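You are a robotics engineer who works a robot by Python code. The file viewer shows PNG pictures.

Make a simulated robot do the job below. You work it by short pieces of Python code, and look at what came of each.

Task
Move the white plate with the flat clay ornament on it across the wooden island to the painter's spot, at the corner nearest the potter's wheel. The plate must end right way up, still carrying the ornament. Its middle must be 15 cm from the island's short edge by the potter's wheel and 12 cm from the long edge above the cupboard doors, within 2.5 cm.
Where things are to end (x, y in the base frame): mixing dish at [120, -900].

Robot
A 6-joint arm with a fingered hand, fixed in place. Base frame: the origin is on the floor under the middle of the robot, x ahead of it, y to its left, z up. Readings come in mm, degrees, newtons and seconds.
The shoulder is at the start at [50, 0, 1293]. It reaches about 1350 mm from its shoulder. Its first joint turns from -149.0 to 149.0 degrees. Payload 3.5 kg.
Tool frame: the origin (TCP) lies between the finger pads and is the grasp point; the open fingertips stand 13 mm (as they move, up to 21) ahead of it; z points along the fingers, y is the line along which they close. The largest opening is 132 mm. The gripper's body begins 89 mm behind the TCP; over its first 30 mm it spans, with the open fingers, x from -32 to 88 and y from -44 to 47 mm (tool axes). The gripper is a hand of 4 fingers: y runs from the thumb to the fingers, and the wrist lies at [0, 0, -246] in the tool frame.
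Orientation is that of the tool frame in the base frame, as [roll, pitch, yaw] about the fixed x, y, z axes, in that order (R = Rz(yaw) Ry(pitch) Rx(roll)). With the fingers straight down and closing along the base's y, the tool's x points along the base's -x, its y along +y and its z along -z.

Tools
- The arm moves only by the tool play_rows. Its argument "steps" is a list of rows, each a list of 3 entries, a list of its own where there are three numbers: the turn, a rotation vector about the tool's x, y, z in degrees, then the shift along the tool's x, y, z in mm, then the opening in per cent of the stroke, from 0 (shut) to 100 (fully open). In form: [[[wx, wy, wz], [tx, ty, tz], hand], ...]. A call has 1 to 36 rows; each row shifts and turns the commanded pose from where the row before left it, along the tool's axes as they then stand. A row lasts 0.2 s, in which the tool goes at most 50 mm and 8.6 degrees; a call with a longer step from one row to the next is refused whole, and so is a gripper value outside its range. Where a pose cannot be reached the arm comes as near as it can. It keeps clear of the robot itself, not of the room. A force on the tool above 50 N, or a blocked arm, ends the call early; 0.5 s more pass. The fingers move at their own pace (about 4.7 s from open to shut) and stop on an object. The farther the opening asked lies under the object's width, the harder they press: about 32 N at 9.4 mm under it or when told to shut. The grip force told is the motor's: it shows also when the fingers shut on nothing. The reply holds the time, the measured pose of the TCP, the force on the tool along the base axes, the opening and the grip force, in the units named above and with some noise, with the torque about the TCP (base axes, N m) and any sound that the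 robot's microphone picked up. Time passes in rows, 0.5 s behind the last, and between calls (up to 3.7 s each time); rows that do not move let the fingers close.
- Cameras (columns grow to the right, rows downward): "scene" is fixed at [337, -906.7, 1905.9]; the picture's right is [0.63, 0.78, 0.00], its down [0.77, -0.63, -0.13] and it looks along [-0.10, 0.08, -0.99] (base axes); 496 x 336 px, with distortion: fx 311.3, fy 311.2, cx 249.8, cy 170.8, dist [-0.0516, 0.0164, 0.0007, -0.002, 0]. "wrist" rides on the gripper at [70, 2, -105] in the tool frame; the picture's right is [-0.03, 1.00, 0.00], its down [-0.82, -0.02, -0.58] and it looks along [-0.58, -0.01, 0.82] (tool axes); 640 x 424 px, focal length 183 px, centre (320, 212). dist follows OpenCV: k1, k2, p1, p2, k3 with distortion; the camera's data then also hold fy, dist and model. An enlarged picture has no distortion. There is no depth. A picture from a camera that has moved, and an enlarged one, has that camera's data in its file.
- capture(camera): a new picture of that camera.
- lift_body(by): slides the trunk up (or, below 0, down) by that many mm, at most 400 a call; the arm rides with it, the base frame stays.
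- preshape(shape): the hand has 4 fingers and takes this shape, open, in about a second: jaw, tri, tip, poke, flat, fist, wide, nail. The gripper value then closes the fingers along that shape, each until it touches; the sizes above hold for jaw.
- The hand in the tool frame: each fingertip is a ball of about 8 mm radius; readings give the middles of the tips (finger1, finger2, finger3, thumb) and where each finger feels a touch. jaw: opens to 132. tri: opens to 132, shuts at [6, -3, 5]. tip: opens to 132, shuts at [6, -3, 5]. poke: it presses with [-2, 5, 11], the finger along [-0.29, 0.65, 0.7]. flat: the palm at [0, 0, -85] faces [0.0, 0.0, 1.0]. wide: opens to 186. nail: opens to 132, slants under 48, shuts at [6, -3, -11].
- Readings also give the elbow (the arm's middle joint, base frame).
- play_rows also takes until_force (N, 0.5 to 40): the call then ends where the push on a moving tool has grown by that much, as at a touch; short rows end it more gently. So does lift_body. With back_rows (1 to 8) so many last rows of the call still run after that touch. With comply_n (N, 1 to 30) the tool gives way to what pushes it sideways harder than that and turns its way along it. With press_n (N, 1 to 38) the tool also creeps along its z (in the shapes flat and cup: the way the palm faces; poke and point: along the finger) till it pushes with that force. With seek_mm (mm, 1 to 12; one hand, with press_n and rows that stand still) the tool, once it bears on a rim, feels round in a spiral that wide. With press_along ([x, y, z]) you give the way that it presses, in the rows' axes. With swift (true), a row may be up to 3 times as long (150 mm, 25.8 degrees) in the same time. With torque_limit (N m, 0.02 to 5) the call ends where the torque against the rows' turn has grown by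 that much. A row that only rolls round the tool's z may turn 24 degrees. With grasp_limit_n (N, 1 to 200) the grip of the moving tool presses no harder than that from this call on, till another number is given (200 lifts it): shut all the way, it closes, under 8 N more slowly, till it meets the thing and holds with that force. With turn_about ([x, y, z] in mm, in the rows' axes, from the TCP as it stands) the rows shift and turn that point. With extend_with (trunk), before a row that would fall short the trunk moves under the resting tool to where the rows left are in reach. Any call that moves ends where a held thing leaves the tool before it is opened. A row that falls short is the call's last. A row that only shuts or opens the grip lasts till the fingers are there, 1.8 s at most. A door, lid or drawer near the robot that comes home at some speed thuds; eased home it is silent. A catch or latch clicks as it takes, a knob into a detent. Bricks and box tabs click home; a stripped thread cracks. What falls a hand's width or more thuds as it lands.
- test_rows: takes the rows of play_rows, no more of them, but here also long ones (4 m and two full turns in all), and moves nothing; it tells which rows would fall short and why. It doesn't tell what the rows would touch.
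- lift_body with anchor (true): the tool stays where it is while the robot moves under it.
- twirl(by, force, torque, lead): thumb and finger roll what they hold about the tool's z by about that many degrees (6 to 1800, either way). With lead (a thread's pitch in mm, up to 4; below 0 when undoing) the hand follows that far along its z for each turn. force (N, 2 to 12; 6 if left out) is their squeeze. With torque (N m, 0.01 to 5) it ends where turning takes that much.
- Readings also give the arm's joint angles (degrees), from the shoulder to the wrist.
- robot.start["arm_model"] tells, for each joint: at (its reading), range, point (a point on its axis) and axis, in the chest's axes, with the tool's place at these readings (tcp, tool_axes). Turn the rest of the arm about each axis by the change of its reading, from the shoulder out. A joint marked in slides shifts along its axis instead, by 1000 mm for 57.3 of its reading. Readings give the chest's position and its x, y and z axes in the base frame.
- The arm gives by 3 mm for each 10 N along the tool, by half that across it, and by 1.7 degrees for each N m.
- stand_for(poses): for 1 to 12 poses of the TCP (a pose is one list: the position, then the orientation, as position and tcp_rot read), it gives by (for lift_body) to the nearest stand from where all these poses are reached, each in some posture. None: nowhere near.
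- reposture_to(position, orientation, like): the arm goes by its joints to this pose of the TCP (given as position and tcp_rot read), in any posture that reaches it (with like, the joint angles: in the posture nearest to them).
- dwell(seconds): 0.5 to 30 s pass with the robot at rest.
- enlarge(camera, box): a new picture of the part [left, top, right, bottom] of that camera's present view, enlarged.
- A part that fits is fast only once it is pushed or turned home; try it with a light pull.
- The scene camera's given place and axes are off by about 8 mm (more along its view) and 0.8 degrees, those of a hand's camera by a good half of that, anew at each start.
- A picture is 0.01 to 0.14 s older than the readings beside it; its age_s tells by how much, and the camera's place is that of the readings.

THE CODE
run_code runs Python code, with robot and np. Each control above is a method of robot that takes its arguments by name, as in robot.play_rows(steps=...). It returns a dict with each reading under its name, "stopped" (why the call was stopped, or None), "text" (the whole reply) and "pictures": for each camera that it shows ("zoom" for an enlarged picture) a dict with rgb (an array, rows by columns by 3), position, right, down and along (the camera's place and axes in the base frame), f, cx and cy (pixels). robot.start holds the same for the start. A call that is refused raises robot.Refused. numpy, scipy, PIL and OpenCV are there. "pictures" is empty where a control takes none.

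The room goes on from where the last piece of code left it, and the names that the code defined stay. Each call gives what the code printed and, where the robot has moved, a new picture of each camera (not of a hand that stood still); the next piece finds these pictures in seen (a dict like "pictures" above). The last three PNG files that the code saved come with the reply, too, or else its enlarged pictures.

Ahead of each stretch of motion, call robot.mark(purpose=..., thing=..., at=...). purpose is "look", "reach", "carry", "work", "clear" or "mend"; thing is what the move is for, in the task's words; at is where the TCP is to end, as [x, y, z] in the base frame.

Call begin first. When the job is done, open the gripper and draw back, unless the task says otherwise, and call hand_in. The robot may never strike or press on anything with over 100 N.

Request:
begin()

```text
The code runs in /workdir/runs/start0.
time_s: 0.0
position: [-36.7, -592.3, 1047.8]
tcp_rot: [-180.0, 0.1, -180.0]
contact_force: [-0.4, 0.4, -0.4]
moment: [0.02, 0.0, -0.03]
gripper_width: 131.7
grasp_force: 0.0
shape: jaw
fingertips: [[18.3, 73.9, 5.1], [-17.8, 73.8, 4.6], [-18.4, -74.7, 5.3], [18.1, -73.3, 4.9]]
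joint angles: [98.3, 0.0, 3.4, 3.4, 0.0, -90.0, 171.7]
elbow: [-19.9, -494.8, 1294.1]
trunk travel left (down, up): [-958.0, 12.0]
chest position: [0.8, -0.7, 1293.9]
chest axes: [[1.0, 0.0, 0.0], [0.0, 1.0, 0.0], [0.0, 0.0, 1.0]]
at 0 s; pictures: scene, wrist
```

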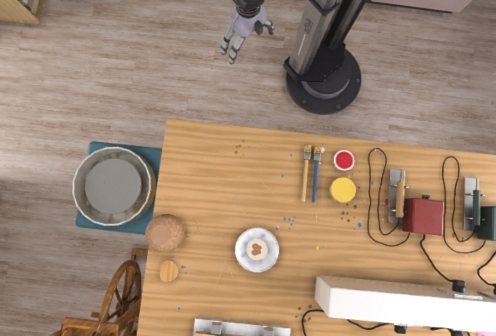

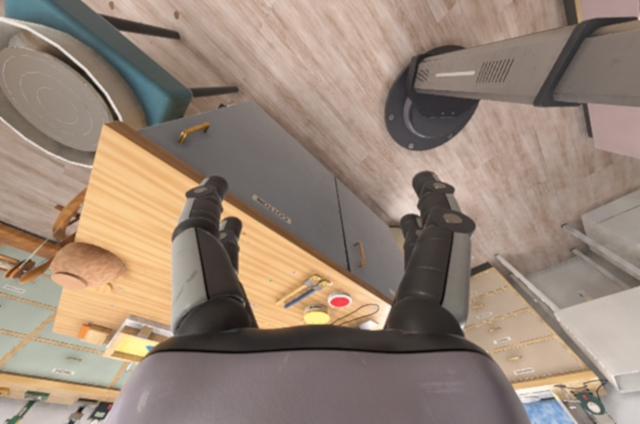

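```python
print(robot.start.keys())
print(robot.start['arm_model'])
for k,v in robot.start['pictures'].items():
    print(k,{a:b for a,b in v.items() if a!='rgb'})
from PIL import Image
r=robot.enlarge(camera='scene',box=[217,220,299,280])
z1=r['pictures']['zoom']; print({a:b for a,b in z1.items() if a!='rgb'}, z1['rgb'].shape)
r=robot.enlarge(camera='scene',box=[120,100,370,336])
z2=r['pictures']['zoom']; print({a:b for a,b in z2.items() if a!='rgb'}, z2['rgb'].shape)
```

```text
dict_keys(['stopped', 'text', 'time_s', 'position', 'tcp_rot', 'contact_force', 'moment', 'gripper_width', 'grasp_force', 'shape', 'fingertips', 'joint angles', 'elbow', 'trunk travel left (down, up)', 'chest position', 'chest axes', 'pictures', 'arm_model'])
{'at': [98.33, 0.0, 3.43, 3.43, -0.01, -90.0, 171.66], 'range': [[-147.0, 147.0], [0.0, 0.0], [0.0, 18.0], [0.0, 18.0], [-164.0, 164.0], [-115.0, 115.0], [-172.0, 172.0]], 'point': [[50.0, 0.0, -110.0], [50.0, 0.0, 0.0], [-10.8, -415.4, 0.0], [-22.4, -494.3, 0.0], [-22.4, -494.3, 0.0], [-36.9, -593.3, 0.0], [-36.9, -593.3, -65.0]], 'axis': [[0.0, 0.0, -1.0], [0.0, 0.0, 0.0], [-0.1449, -0.9894, 0.0], [-0.1449, -0.9894, 0.0], [-0.1449, -0.9894, 0.0], [-0.9894, 0.1449, 0.0001], [-0.0001, 0.0, -1.0]], 'slides': [False, False, True, True, False, False, False], 'tcp': [-36.9, -593.3, -246.3], 'tool_axes': [[-1.0, -0.0001, 0.0001], [-0.0001, 1.0, 0.0], [-0.0001, 0.0, -1.0]]}
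scene {'position': array([ 337. , -906.7, 1905.9]), 'right': array([0.6319, 0.775 , 0.    ]), 'down': array([ 0.7686, -0.6267, -0.1283]), 'along': array([-0.0994,  0.0811, -0.9917]), 'f': 311.3, 'cx': 249.8, 'cy': 170.8, 'fy': 311.2, 'dist': array([-0.0516,  0.0164,  0.0007, -0.002 ,  0.    ]), 'model': 'radial', 'age_s': 0.029}
wrist {'position': array([-107.4, -591. , 1152.6]), 'right': array([ 2.440e-02,  9.997e-01, -5.000e-04]), 'down': array([ 0.8148, -0.0195,  0.5794]), 'along': array([ 0.5792, -0.0146, -0.8151]), 'f': 182.8, 'cx': 320.0, 'cy': 212.0, 'age_s': 0.032}
{'position': array([ 337. , -906.7, 1905.9]), 'right': array([0.6319, 0.775 , 0.    ]), 'down': array([ 0.7686, -0.6267, -0.1283]), 'along': array([-0.0994,  0.0811, -0.9917]), 'f': 1693.5, 'cx': 202.4, 'cy': -267.9, 'age_s': 0.029} (331, 496, 3)
{'position': array([ 337. , -906.7, 1905.9]), 'right': array([0.6319, 0.775 , 0.    ]), 'down': array([ 0.7686, -0.6267, -0.1283]), 'along': array([-0.0994,  0.0811, -0.9917]), 'f': 428.2, 'cx': 254.0, 'cy': 98.5, 'age_s': 0.029} (331, 496, 3)
at 0 s; pictures: 002_zoom.png, 003_zoom.png
```

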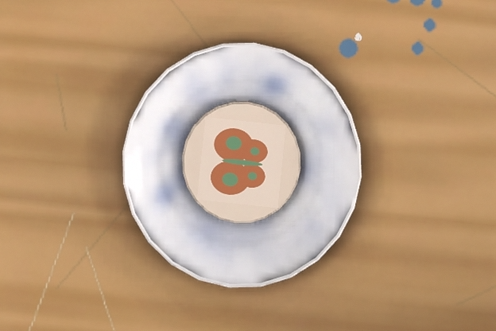

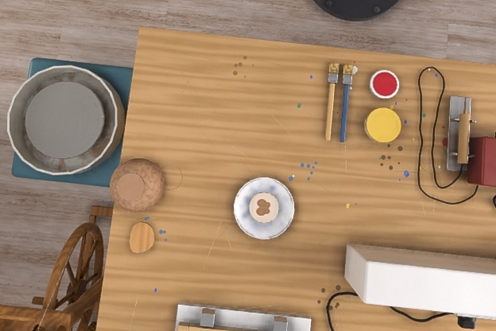

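```python
import cv2
def info(p): return {a:b for a,b in p.items() if a!='rgb'}
def save(p,name,s=2):
    im=p['rgb'] if isinstance(p,dict) else p
    Image.fromarray(np.asarray(im).astype(np.uint8)).resize((int(im.shape[1]*s),int(im.shape[0]*s)),Image.BICUBIC).save(name)
w1=robot.enlarge(camera='wrist',box=[40,100,240,370])['pictures']['zoom']; print(info(w1),w1['rgb'].shape)
w2=robot.enlarge(camera='wrist',box=[260,255,380,335])['pictures']['zoom']; print(info(w2))
s2=robot.enlarge(camera='scene',box=[280,130,400,210])['pictures']['zoom']; print(info(s2))
```

```text
{'position': array([-107.4, -591. , 1152.6]), 'right': array([ 2.440e-02,  9.997e-01, -5.000e-04]), 'down': array([ 0.8148, -0.0195,  0.5794]), 'along': array([ 0.5792, -0.0146, -0.8151]), 'f': 287.0, 'cx': 502.5, 'cy': 175.9, 'age_s': 0.032} (424, 640, 3)
{'position': array([-107.4, -591. , 1152.6]), 'right': array([ 2.440e-02,  9.997e-01, -5.000e-04]), 'down': array([ 0.8148, -0.0195,  0.5794]), 'along': array([ 0.5792, -0.0146, -0.8151]), 'f': 968.6, 'cx': 320.0, 'cy': -227.9, 'age_s': 0.032}
{'position': array([ 337. , -906.7, 1905.9]), 'right': array([0.6319, 0.775 , 0.    ]), 'down': array([ 0.7686, -0.6267, -0.1283]), 'along': array([-0.0994,  0.0811, -0.9917]), 'f': 1262.0, 'cx': -122.8, 'cy': 168.7, 'age_s': 0.029}
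at 0 s; pictures: 004_zoom.png, 005_zoom.png, 006_zoom.png
```

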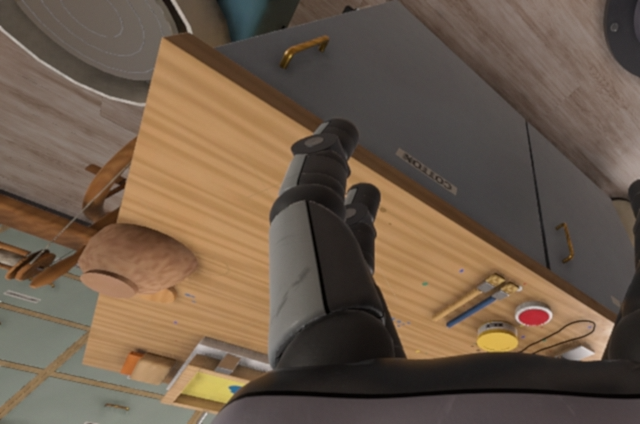

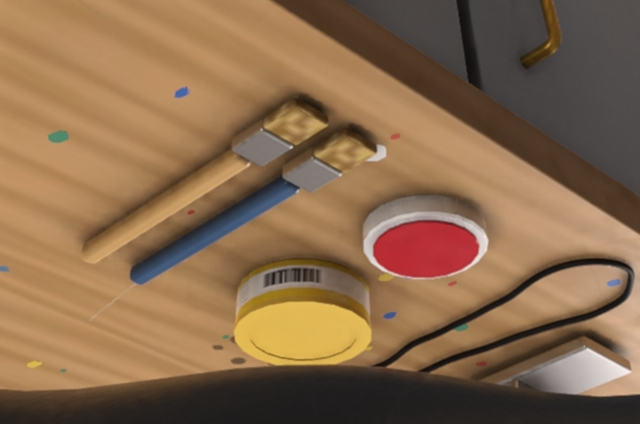

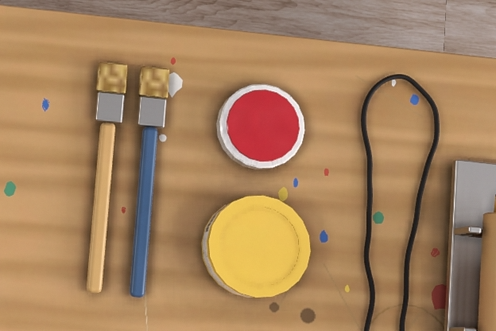

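```python
def ray(p,u,v):
    d=np.array(p['along'])+np.array(p['right'])*(u-p['cx'])/p['f']+np.array(p['down'])*(v-p['cy'])/p['f']
    return np.array(p['position'],float),d/np.linalg.norm(d)
def tri(*rays):
    A=np.zeros((3,3));b=np.zeros(3)
    for o,d in rays:
        M=np.eye(3)-np.outer(d,d);A+=M;b+=M@o
    x=np.linalg.solve(A,b)
    return x,[float(np.linalg.norm(np.cross(x-o,d))) for o,d in rays]
def onz(p,u,v,z):
    o,d=ray(p,u,v);return o+d*(z-o[2])/d[2]
def proj(p,X):
    d=np.array(X)-p['position'];z=d@p['along']
    return np.stack([p['cx']+p['f']*(d@p['right'])/z,p['cy']+p['f']*(d@p['down'])/z],-1)
np.set_printoptions(precision=1,suppress=True)
for a,b in [((45,104),(181,92)),((10,189),(58,136)),((173,61),(395,136)),((124,210),(191,212)),((415,100),(614,283)),((324,236),(390,315)),((326,172),(452,284))]:
    print(tri(ray(s2,*a),ray(w2,*b)))
print(tri(ray(z2,139,28),ray(w1,163,38)))
s3=robot.enlarge(camera='scene',box=[140,105,260,185])['pictures']['zoom']; print(info(s3))
s4=robot.enlarge(camera='scene',box=[230,225,286,275])['pictures']['zoom']; print(info(s4))
save(s4,'a.png',2)
save(s3,'b.png',2)
```

```text
(array([ 280.8, -672.3,  863.6]), [5.747376860355505, 5.747376860355327])
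(array([ 318.1, -739.8,  860.6]), [6.930136380907737, 6.930136380907803])
(array([ 319.5, -567.3,  863.8]), [3.2368379848116264, 3.236837984811422])
(array([ 390.4, -678.7,  860.2]), [5.367213124795401, 5.367213124795507])
(array([ 472.8, -432.9,  861.2]), [1.0524918238809884, 1.0524918238809113])
(array([ 510.7, -566. ,  859.3]), [3.0220821376770175, 3.0220821376773137])
(array([ 471.4, -529.8,  860.8]), [2.6400947962058265, 2.6400947962060015])
(array([ -76.2, -925.8,  856. ]), [15.235353959868476, 15.235353959868545])
{'position': array([ 337. , -906.7, 1905.9]), 'right': array([0.6, 0.8, 0. ]), 'down': array([ 0.8, -0.6, -0.1]), 'along': array([-0.1,  0.1, -1. ]), 'f': 1276.9, 'cx': 453.5, 'cy': 272.2, 'age_s': 0.029}
{'position': array([ 337. , -906.7, 1905.9]), 'right': array([0.6, 0.8, 0. ]), 'down': array([ 0.8, -0.6, -0.1]), 'along': array([-0.1,  0.1, -1. ]), 'f': 2037.3, 'cx': 193.4, 'cy': -355.6, 'age_s': 0.029}
at 0 s; pictures: a.png, b.png
```

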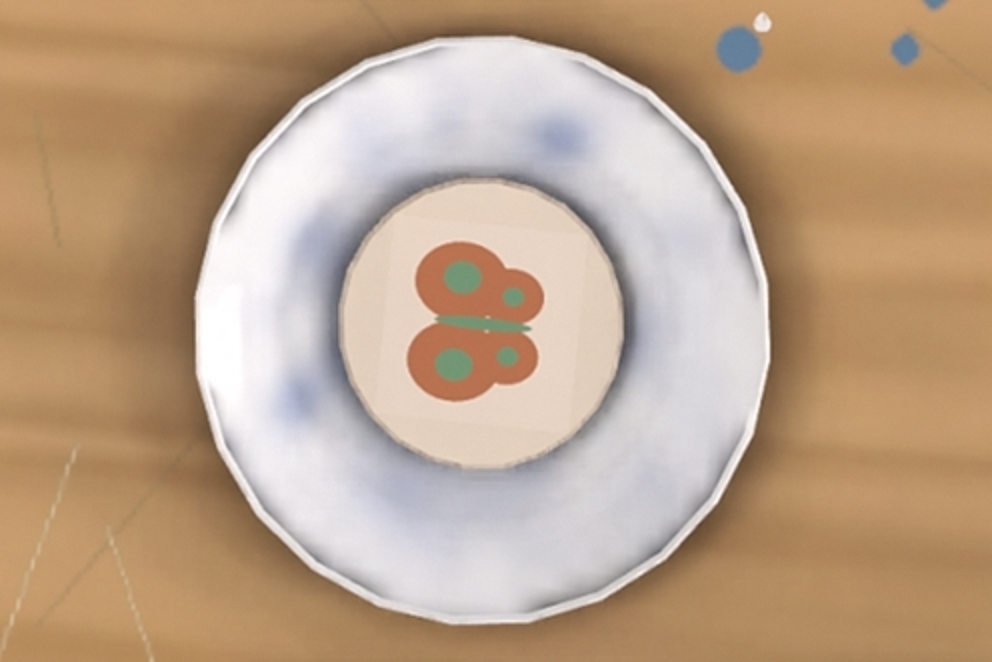

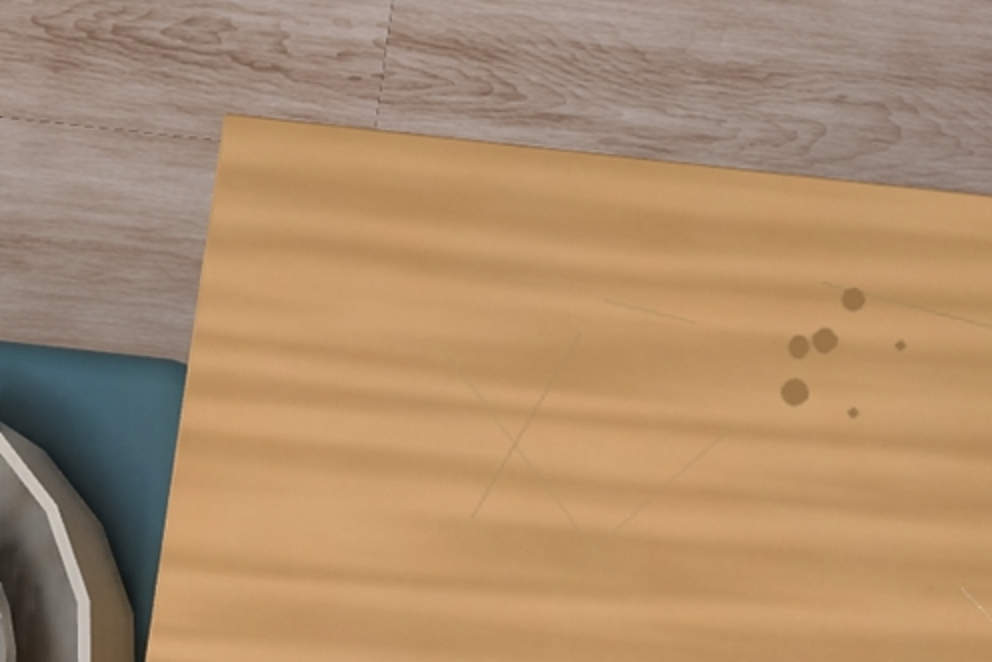

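```python
np.set_printoptions(precision=3,suppress=True)
for Z in (850,860,870):
    C=onz(s3,226/2,115/2,Z);L=onz(s3,992/2,197/2,Z);S=onz(s3,147/2,662/2,Z)
    L2=onz(s2,496,58,Z);S2=onz(z2,97,331,Z)
    eL=(L2-C)/np.linalg.norm(L2-C);eS=(S2-C)/np.linalg.norm(S2-C)
    print(Z,C,eL,eS,eL@eS,(L-C)/np.linalg.norm(L-C),(S-C)/np.linalg.norm(S-C),C+150*eL+120*eS)
    P=[onz(s4,u/2,v/2,Z+20) for u,v in [(195,325),(770,325),(480,36),(485,625)]]
    print(np.mean(P,0),np.linalg.norm(P[0]-P[1]),np.linalg.norm(P[2]-P[3]))
    P=[onz(s4,u/2,v/2,Z+10) for u,v in [(339,322),(625,322),(480,177),(482,470)]]
    print(np.mean(P,0),np.linalg.norm(P[0]-P[1]),np.linalg.norm(P[2]-P[3]))
    C=onz(w1,163,38,Z);S=onz(w1,82,367,Z);L=onz(w1,612,323,Z)
    eL=(L-C)/np.linalg.norm(L-C);eS=(S-C)/np.linalg.norm(S-C)
    print('wrist',C,eL,eS,eL@eS,C+150*eL+120*eS, np.linalg.norm(S-C))
```

```text
850 [ -95.249 -928.673  850.   ] [0.712 0.702 0.   ] [ 0.707 -0.707  0.   ] 0.006807181541362101 [0.713 0.701 0.   ] [ 0.704 -0.71   0.   ] [  96.399 -908.28   850.   ]
[ 449.418 -967.671  870.   ] 142.70691317937354 142.6728661501903
[ 449.591 -967.831  860.   ] 71.67299999654138 71.68407362202363
wrist [ -63.422 -919.875  850.   ] [0.711 0.703 0.   ] [ 0.706 -0.708  0.   ] 0.004379218408530916 [ 127.988 -899.39   850.   ] 1023.6010388661795
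860 [ -91.156 -928.465  860.   ] [0.712 0.702 0.   ] [ 0.707 -0.707  0.   ] 0.0068071815413621 [0.713 0.701 0.   ] [ 0.704 -0.71   0.   ] [ 100.493 -908.072  860.   ]
[ 448.333 -967.082  880.   ] 141.32930034821834 141.29558199003776
[ 448.514 -967.247  870.   ] 70.98772415758418 70.99869190654388
wrist [ -64.876 -909.007  860.   ] [0.711 0.703 0.   ] [ 0.706 -0.708  0.   ] 0.004379218408530995 [ 126.535 -888.522  860.   ] 989.7741704304167
870 [ -87.062 -928.257  870.   ] [0.712 0.702 0.   ] [ 0.707 -0.707  0.   ] 0.006807181541362179 [0.713 0.701 0.   ] [ 0.704 -0.71   0.   ] [ 104.587 -907.864  870.   ]
[ 447.248 -966.493  890.   ] 139.95168751706302 139.91829782988538
[ 447.438 -966.662  880.   ] 70.30244831862689 70.31331019106416
wrist [ -66.329 -898.139  870.   ] [0.711 0.703 0.   ] [ 0.706 -0.708  0.   ] 0.004379218408530995 [ 125.082 -877.654  870.   ] 955.9473019946541
at 0 s; pictures: none, as the robot has not moved
```

```python
s5=robot.enlarge(camera='scene',box=[290,220,496,336])['pictures']['zoom']; print(info(s5))
s6=robot.enlarge(camera='scene',box=[200,0,310,75])['pictures']['zoom']; print(info(s6))
save(s5,'a.png',2);save(s6,'b.png',2)
save(robot.start['pictures']['wrist'],'c.png',2)
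```

```text
{'position': array([ 337. , -906.7, 1905.9]), 'right': array([0.632, 0.775, 0.   ]), 'down': array([ 0.769, -0.627, -0.128]), 'along': array([-0.099,  0.081, -0.992]), 'f': 714.6, 'cx': -92.7, 'cy': -81.1, 'age_s': 0.029}
{'position': array([ 337. , -906.7, 1905.9]), 'right': array([0.632, 0.775, 0.   ]), 'down': array([ 0.769, -0.627, -0.128]), 'along': array([-0.099,  0.081, -0.992]), 'f': 1326.6, 'cx': 224.2, 'cy': 741.4, 'age_s': 0.029}
at 0 s; pictures: a.png, b.png, c.png
```

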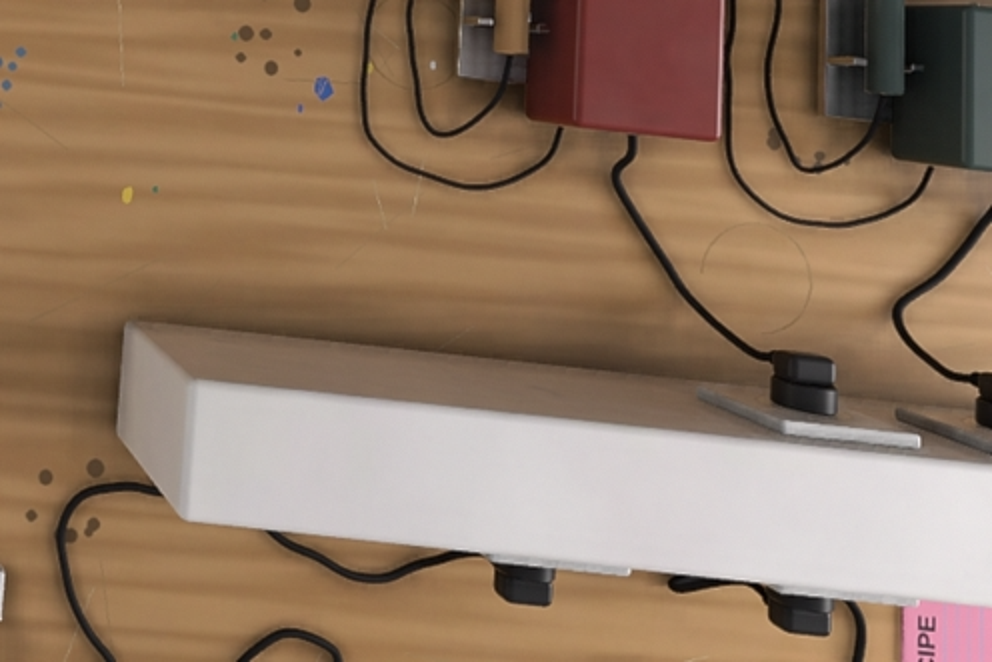

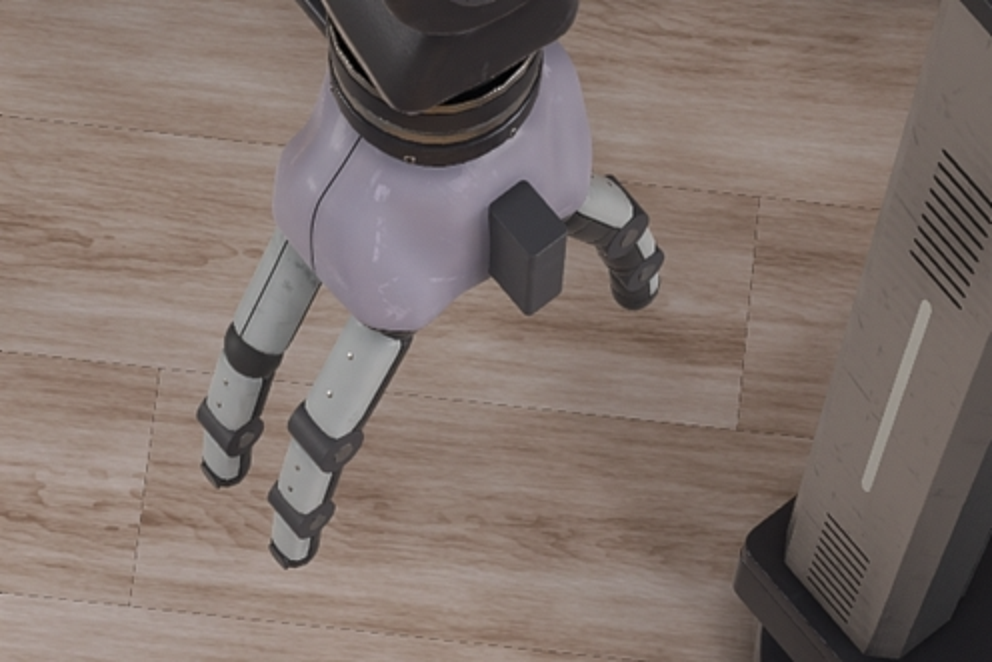

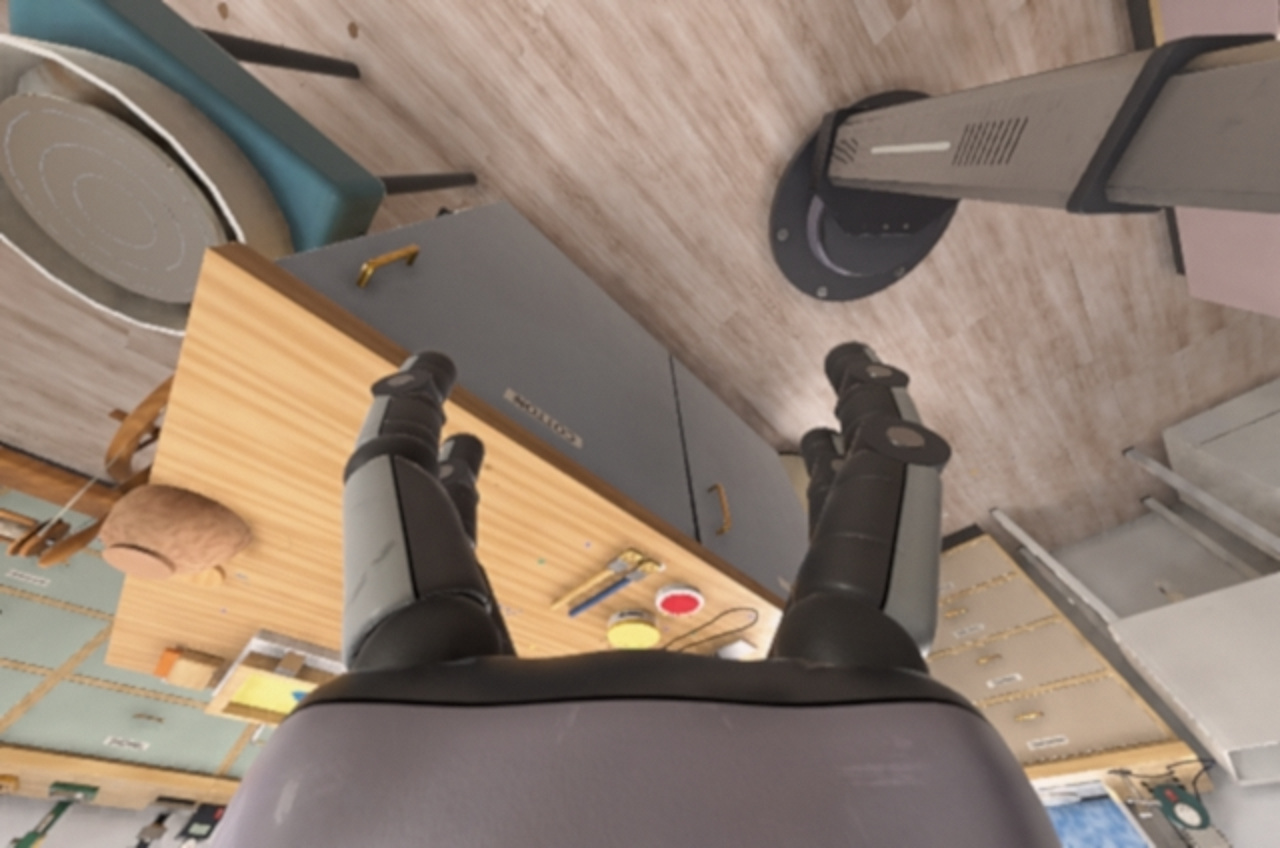

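```python
from scipy.spatial.transform import Rotation as Rot
def Rh(h): return Rot.from_euler('z',h,degrees=True).as_matrix()@np.diag([-1.,1,-1])
def rows_from(poses,hands):
    rows=[]
    for (p0,R0),(p1,R1),g in zip(poses[:-1],poses[1:],hands):
        w=Rot.from_matrix(R0.T@R1).as_rotvec(degrees=True);t=R0.T@(np.array(p1)-np.array(p0))
        rows.append([[round(float(x),3) for x in w],[round(float(x),3) for x in t],float(g)])
    return rows
def ease(n): 
    t=np.linspace(0,1,n+1);return 0.5-0.5*np.cos(np.pi*t)
def line(p0,h0,p1,h1,n,g0=100,g1=None):
    s=ease(n);p0=np.array(p0,float);p1=np.array(p1,float)
    g1=g0 if g1 is None else g1
    return rows_from([(p0+(p1-p0)*a,Rh(h0+(h1-h0)*a)) for a in s],[g0+(g1-g0)*a for a in s[1:]])
cur=np.array([-36.9,-593.3,1047.6]);
rows=line(cur,0,[340,-865,1000],45,16)
print(robot.test_rows(steps=rows)['text'])
print(robot.test_rows(steps=rows+line([340,-865,1000],45,[470,-960,870],45,4)+line([470,-960,870],45,[120,-900,900],45,4))['text'])
print(robot.stand_for(poses=[[470,-960,870,180,0,225],[120,-900,870,180,0,225]]))
```

```text
would fall short: row 3, 4, 5, 6, 7, 8, 9, 10, 11, 12, 14 (row 3: joint 6 at its end (1 is at the shoulder); short by 21.0 mm and 2.0 degrees; no clear posture reaches the last pose from here; with extend_with the robot looks for a place from which the rows are in reach)
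fingertips at the last pose, as now bent (base frame): [[275.0, -825.0, 994.0], [300.0, -800.0, 994.0], [405.0, -904.0, 994.0], [380.0, -930.0, 994.0]]
would fall short: row 3, 4, 5, 6, 7, 8, 9, 10, 11, 12, 13, 14, 15, 16, 17, 18, 19, 20, 21, 22, 23, 24 (row 3: joint 6 at its end (1 is at the shoulder); short by 21.0 mm and 2.0 degrees; no clear posture reaches the last pose from here; with extend_with the robot looks for a place from which the rows are in reach)
fingertips at the last pose, as now bent (base frame): [[55.0, -860.0, 894.0], [80.0, -835.0, 894.0], [185.0, -939.0, 894.0], [159.0, -965.0, 894.0]]
{'stopped': None, 'text': 'by: None', 'by': None, 'pictures': {}}
at 0 s; pictures: scene, wrist
```

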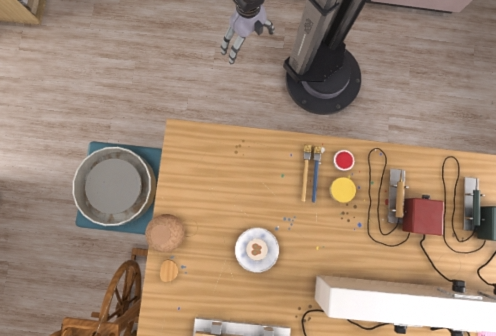

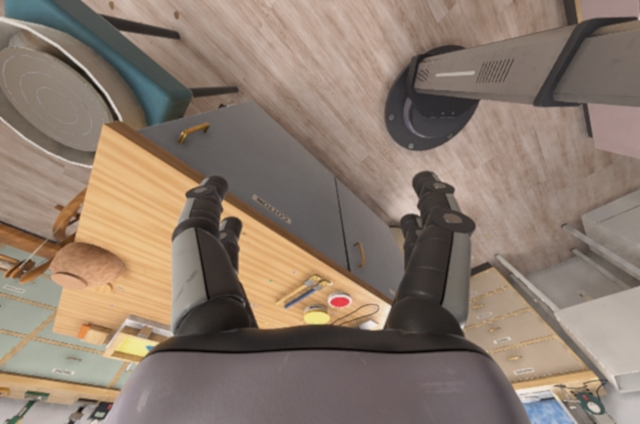

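```python
def wrap(a): return (a+180)%360-180
for P in ([470,-960,870],[120,-900,870],[470,-960,1047],[340,-865,1047]):
    print(P,[(h,robot.stand_for(poses=[P+[180,0,wrap(180+h)]])['by']) for h in (-135,-90,-45,0,45,60,90,135,180)])
for tgt,h in [([340,-865,1047.6],45),([340,-865,1047.6],70),([340,-865,1047.6],90),([340,-865,1000],90),(cur,20),(cur+[0,0,-40],0),(cur+[0,0,-150],0)]:
    print(tgt,h,robot.test_rows(steps=line(cur,0,tgt,h,18))['text'])
```

```text
[470, -960, 870] [(-135, None), (-90, None), (-45, None), (0, None), (45, None), (60, None), (90, None), (135, None), (180, None)]
[120, -900, 870] [(-135, None), (-90, None), (-45, None), (0, None), (45, None), (60, None), (90, None), (135, None), (180, None)]
[470, -960, 1047] [(-135, None), (-90, None), (-45, None), (0, None), (45, None), (60, None), (90, None), (135, None), (180, None)]
[340, -865, 1047] [(-135, 0.0), (-90, 0.0), (-45, 0.0), (0, 0.0), (45, 0.0), (60, 0.0), (90, 0.0), (135, 0.0), (180, 0.0)]
[340, -865, 1047.6] 45 every row is in reach
fingertips at the last pose, as now bent (base frame): [[275.0, -825.0, 1042.0], [300.0, -800.0, 1042.0], [405.0, -905.0, 1042.0], [379.0, -930.0, 1042.0]]
[340, -865, 1047.6] 70 every row is in reach
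fingertips at the last pose, as now bent (base frame): [[264.0, -857.0, 1042.0], [277.0, -823.0, 1042.0], [416.0, -873.0, 1042.0], [403.0, -907.0, 1042.0]]
[340, -865, 1047.6] 90 every row is in reach
fingertips at the last pose, as now bent (base frame): [[266.0, -883.0, 1042.0], [266.0, -847.0, 1042.0], [414.0, -847.0, 1042.0], [414.0, -883.0, 1042.0]]
[340, -865, 1000] 90 would fall short: row 3, 5, 6, 7, 8, 9, 10, 11, 12, 13, 15, 17 (row 3: the arm can't take that pose from this posture; short by 9.0 mm and 2.0 degrees; no clear posture reaches the last pose from here; with extend_with the robot looks for a place from which the rows are in reach)
fingertips at the last pose, as now bent (base frame): [[266.0, -883.0, 994.0], [266.0, -847.0, 994.0], [414.0, -847.0, 994.0], [414.0, -883.0, 994.0]]
[ -36.9 -593.3 1047.6] 20 every row is in reach
fingertips at the last pose, as now bent (base frame): [[-79.0, -530.0, 1042.0], [-45.0, -518.0, 1042.0], [5.0, -657.0, 1042.0], [-29.0, -669.0, 1042.0]]
[ -36.9 -593.3 1007.6] 0 would fall short: row 5, 7, 8, 9, 10, 11, 12, 15 (row 5: joint 6 at its end (1 is at the shoulder); short by 5.0 mm and 0.0 degrees; no clear posture reaches the last pose from here; with extend_with the robot looks for a place from which the rows are in reach)
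fingertips at the last pose, as now bent (base frame): [[-55.0, -519.0, 1002.0], [-19.0, -519.0, 1002.0], [-19.0, -667.0, 1002.0], [-55.0, -667.0, 1002.0]]
[ -36.9 -593.3  897.6] 0 would fall short: row 2, 3, 4, 5, 6, 7, 8, 9, 10, 11, 12, 13, 14, 15, 16, 17 (row 2: joint 6 at its end (1 is at the shoulder); short by 4.0 mm and 0.0 degrees; the last pose is in reach with the trunk moved by -150.0 mm; with extend_with the robot looks for a place from which the rows are in reach)
fingertips at the last pose, as now bent (base frame): [[-55.0, -519.0, 892.0], [-19.0, -519.0, 892.0], [-19.0, -667.0, 892.0], [-55.0, -667.0, 892.0]]
at 0 s; pictures: scene, wrist
```

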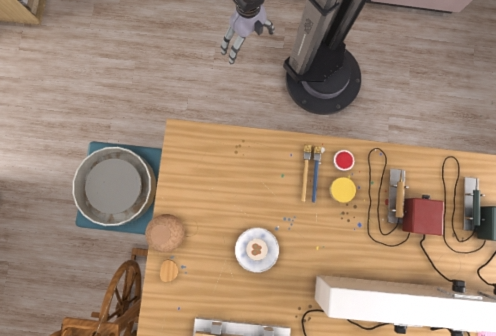

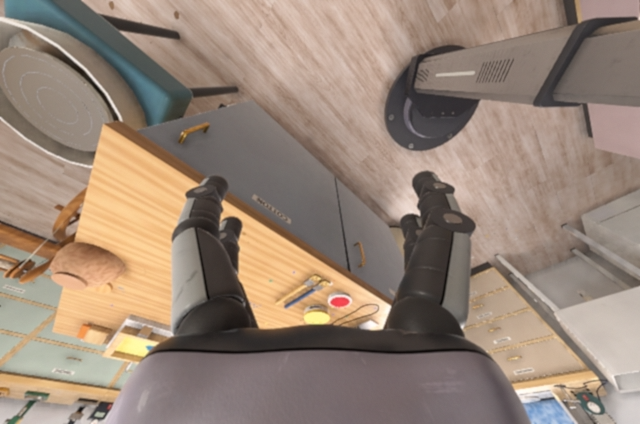

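```python
for tgt,h in [([470,-960,1047.6],45),([480,-980,1047.6],45),([490,-1000,1047.6],45),([450,-960,1047.6],45),([120,-900,1047.6],45)]:
    print(tgt,h,robot.test_rows(steps=line(cur,0,tgt,h,24))['text'])
for dz in (-5,-10,-20,-30):
    print(dz,robot.test_rows(steps=line(cur,0,[340,-865,1047.6],45,16)+[[[0,0,0],[0,0,-dz/5],100]]*5)['text'])
```

```text
[470, -960, 1047.6] 45 every row is in reach
fingertips at the last pose, as now bent (base frame): [[405.0, -920.0, 1042.0], [431.0, -895.0, 1042.0], [535.0, -1000.0, 1042.0], [510.0, -1025.0, 1042.0]]
[480, -980, 1047.6] 45 every row is in reach
fingertips at the last pose, as now bent (base frame): [[415.0, -940.0, 1042.0], [440.0, -915.0, 1042.0], [545.0, -1020.0, 1042.0], [520.0, -1045.0, 1042.0]]
[490, -1000, 1047.6] 45 would fall short: row 16 (row 16: the arm can't take that pose from this posture; short by 10.0 mm and 1.0 degrees; another posture of the arm reaches the last pose; with extend_with the robot looks for a place from which the rows are in reach)
fingertips at the last pose, as now bent (base frame): [[425.0, -960.0, 1042.0], [450.0, -935.0, 1042.0], [555.0, -1039.0, 1042.0], [530.0, -1065.0, 1042.0]]
[450, -960, 1047.6] 45 every row is in reach
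fingertips at the last pose, as now bent (base frame): [[385.0, -920.0, 1042.0], [411.0, -895.0, 1042.0], [515.0, -1000.0, 1042.0], [490.0, -1025.0, 1042.0]]
[120, -900, 1047.6] 45 every row is in reach
fingertips at the last pose, as now bent (base frame): [[55.0, -860.0, 1042.0], [80.0, -835.0, 1042.0], [185.0, -940.0, 1042.0], [160.0, -965.0, 1042.0]]
-5 would fall short: row 20 (row 20: the arm can't take that pose from this posture; short by 4.0 mm and 0.0 degrees; no clear posture reaches the last pose from here; with extend_with the robot looks for a place from which the rows are in reach)
fingertips at the last pose, as now bent (base frame): [[275.0, -825.0, 1037.0], [300.0, -800.0, 1037.0], [405.0, -904.0, 1037.0], [380.0, -930.0, 1037.0]]
-10 would fall short: row 18, 20 (row 18: the arm can't take that pose from this posture; short by 3.0 mm and 0.0 degrees; no clear posture reaches the last pose from here; with extend_with the robot looks for a place from which the rows are in reach)
fingertips at the last pose, as now bent (base frame): [[275.0, -825.0, 1032.0], [300.0, -800.0, 1032.0], [405.0, -904.0, 1032.0], [380.0, -930.0, 1032.0]]
-20 would fall short: row 17, 18, 19, 20, 21 (row 17: the arm can't take that pose from this posture; short by 3.0 mm and 0.0 degrees; no clear posture reaches the last pose from here; with extend_with the robot looks for a place from which the rows are in reach)
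fingertips at the last pose, as now bent (base frame): [[275.0, -825.0, 1022.0], [300.0, -800.0, 1022.0], [405.0, -904.0, 1022.0], [380.0, -930.0, 1022.0]]
-30 would fall short: row 17, 18, 19, 20, 21 (row 17: the arm can't take that pose from this posture; short by 5.0 mm and 0.0 degrees; no clear posture reaches the last pose from here; with extend_with the robot looks for a place from which the rows are in reach)
fingertips at the last pose, as now bent (base frame): [[275.0, -825.0, 1012.0], [300.0, -800.0, 1012.0], [405.0, -904.0, 1012.0], [380.0, -930.0, 1012.0]]
at 0 s; pictures: scene, wrist
```

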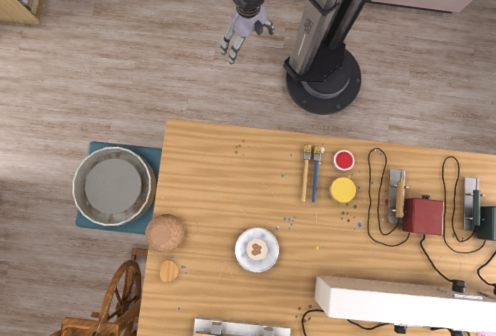

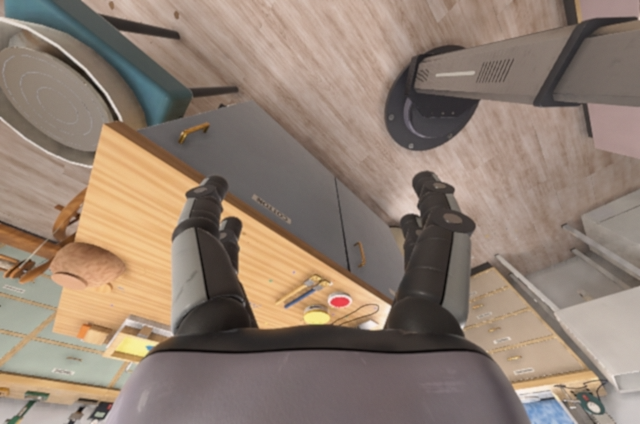

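```python
robot.mark(purpose='reach',thing='white plate',at=[465,-962,868])
r=robot.preshape(shape='wide');print(r['text'])
p1=np.array([330,-863,1047.6])
rows=line(cur,0,p1,45,16)
print(robot.test_rows(steps=rows)['text'])
r=robot.play_rows(steps=rows);print(r['text'])
A=r
wA=robot.capture(camera='wrist')['pictures']['wrist'];print(info(wA))
save(wA,'a.png',2)
```

```text
time_s: 0.9
position: [-36.7, -592.3, 1047.8]
tcp_rot: [-180.0, 0.1, -180.0]
contact_force: [-0.2, -0.7, -0.3]
moment: [0.01, -0.03, 0.0]
gripper_width: 185.9
grasp_force: 0.1
shape: wide
fingertips: [[18.2, 101.2, -11.9], [-18.3, 102.0, -11.4], [-17.8, -102.1, -12.4], [17.4, -100.5, -14.1]]
joint angles: [98.3, 0.0, 3.4, 3.4, 0.0, -90.0, 171.7]
elbow: [-19.9, -494.8, 1294.1]
trunk travel left (down, up): [-958.0, 12.0]
chest position: [0.8, -0.7, 1293.9]
chest axes: [[1.0, 0.0, 0.0], [0.0, 1.0, 0.0], [0.0, 0.0, 1.0]]
every row is in reach
fingertips at the last pose, as now bent (base frame): [[245.0, -803.0, 1059.0], [271.0, -778.0, 1059.0], [415.0, -922.0, 1059.0], [389.0, -947.0, 1061.0]]
time_s: 4.5
position: [330.5, -862.4, 1047.2]
tcp_rot: [179.9, -0.1, -135.0]
contact_force: [0.1, -0.4, -0.3]
moment: [0.0, 0.02, -0.01]
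gripper_width: 184.8
grasp_force: 0.0
shape: wide
fingertips: [[17.8, 100.7, -12.7], [-18.2, 101.1, -12.7], [-17.5, -101.1, -12.2], [17.4, -100.5, -14.1]]
joint angles: [72.0, 0.0, 12.2, 12.2, -0.1, -90.1, 153.0]
elbow: [300.9, -770.5, 1293.1]
joints allow a turn about the tool's z of: [20.0, -320.0]
trunk travel left (down, up): [-958.0, 12.0]
chest position: [0.9, -0.8, 1293.9]
chest axes: [[1.0, 0.0, -0.0001], [0.0, 1.0, 0.0], [0.0001, 0.0, 1.0]]
{'position': array([ 281.5, -910.3, 1152.7]), 'right': array([-0.688,  0.726,  0.002]), 'down': array([0.594, 0.561, 0.576]), 'along': array([ 0.417,  0.398, -0.817]), 'f': 182.8, 'cx': 320.0, 'cy': 212.0, 'age_s': 0.048}
at 4 s; pictures: scene, wrist, a.png
```

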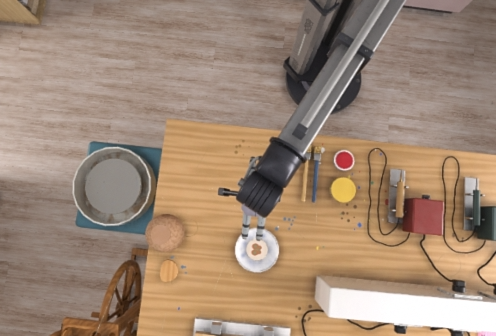

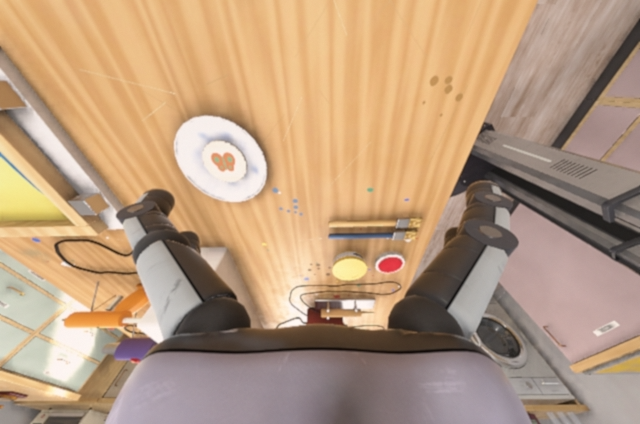

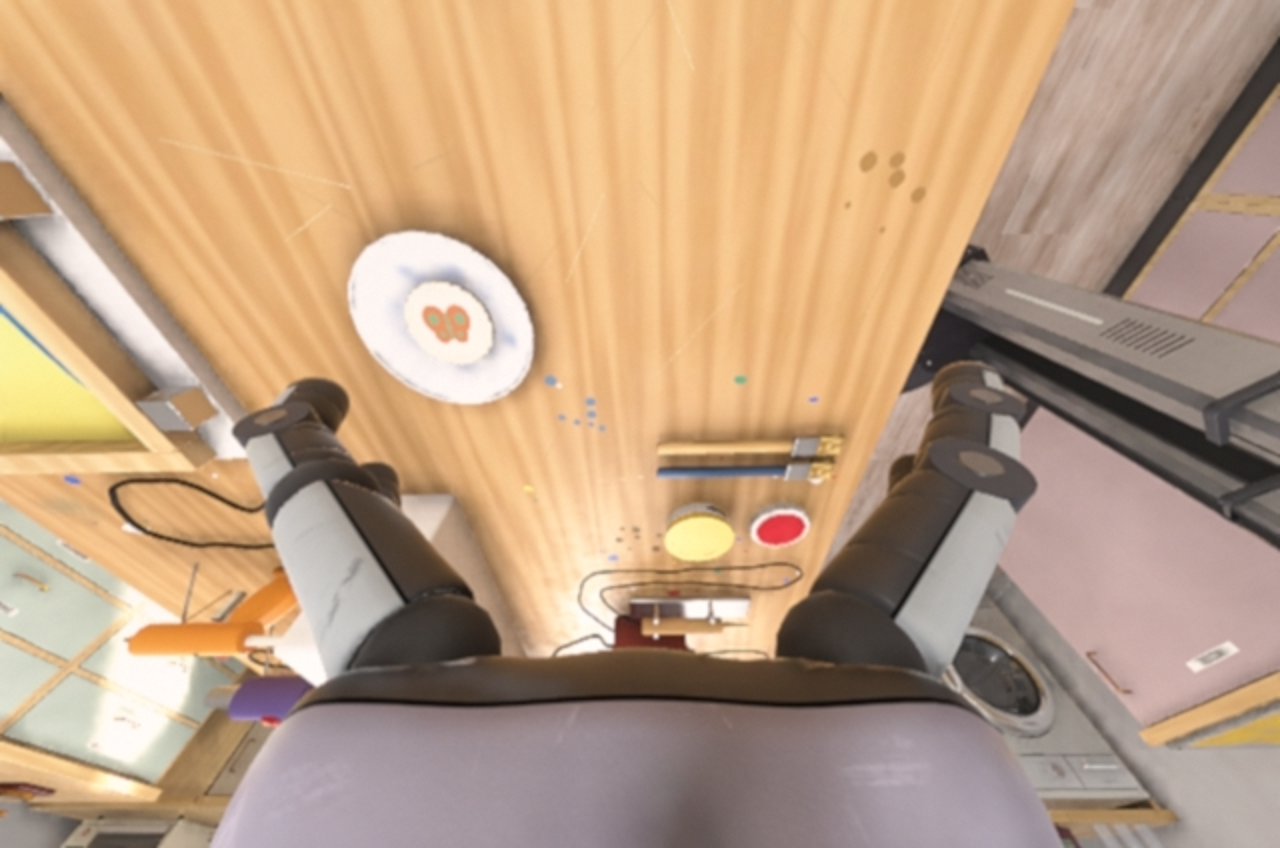

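```python
a1=robot.enlarge(camera='wrist',box=[160,105,310,220])['pictures']['zoom']; print(info(a1))
a2=robot.enlarge(camera='wrist',box=[250,170,440,295])['pictures']['zoom']; print(info(a2))
a3=robot.enlarge(camera='wrist',box=[390,30,540,130])['pictures']['zoom']; print(info(a3))
save(a1,'a.png',2);save(a2,'b.png',2);save(a3,'c.png',2)
```

```text
{'position': array([ 281.5, -910.3, 1152.7]), 'right': array([-0.688,  0.726,  0.002]), 'down': array([0.594, 0.561, 0.576]), 'along': array([ 0.417,  0.398, -0.817]), 'f': 673.8, 'cx': 633.4, 'cy': 394.5, 'age_s': 0.048}
{'position': array([ 281.5, -910.3, 1152.7]), 'right': array([-0.688,  0.726,  0.002]), 'down': array([0.594, 0.561, 0.576]), 'along': array([ 0.417,  0.398, -0.817]), 'f': 615.6, 'cx': 235.8, 'cy': 142.9, 'age_s': 0.048}
{'position': array([ 281.5, -910.3, 1152.7]), 'right': array([-0.688,  0.726,  0.002]), 'down': array([0.594, 0.561, 0.576]), 'along': array([ 0.417,  0.398, -0.817]), 'f': 774.9, 'cx': -294.8, 'cy': 771.7, 'age_s': 0.048}
at 4 s; pictures: a.png, b.png, c.png
```

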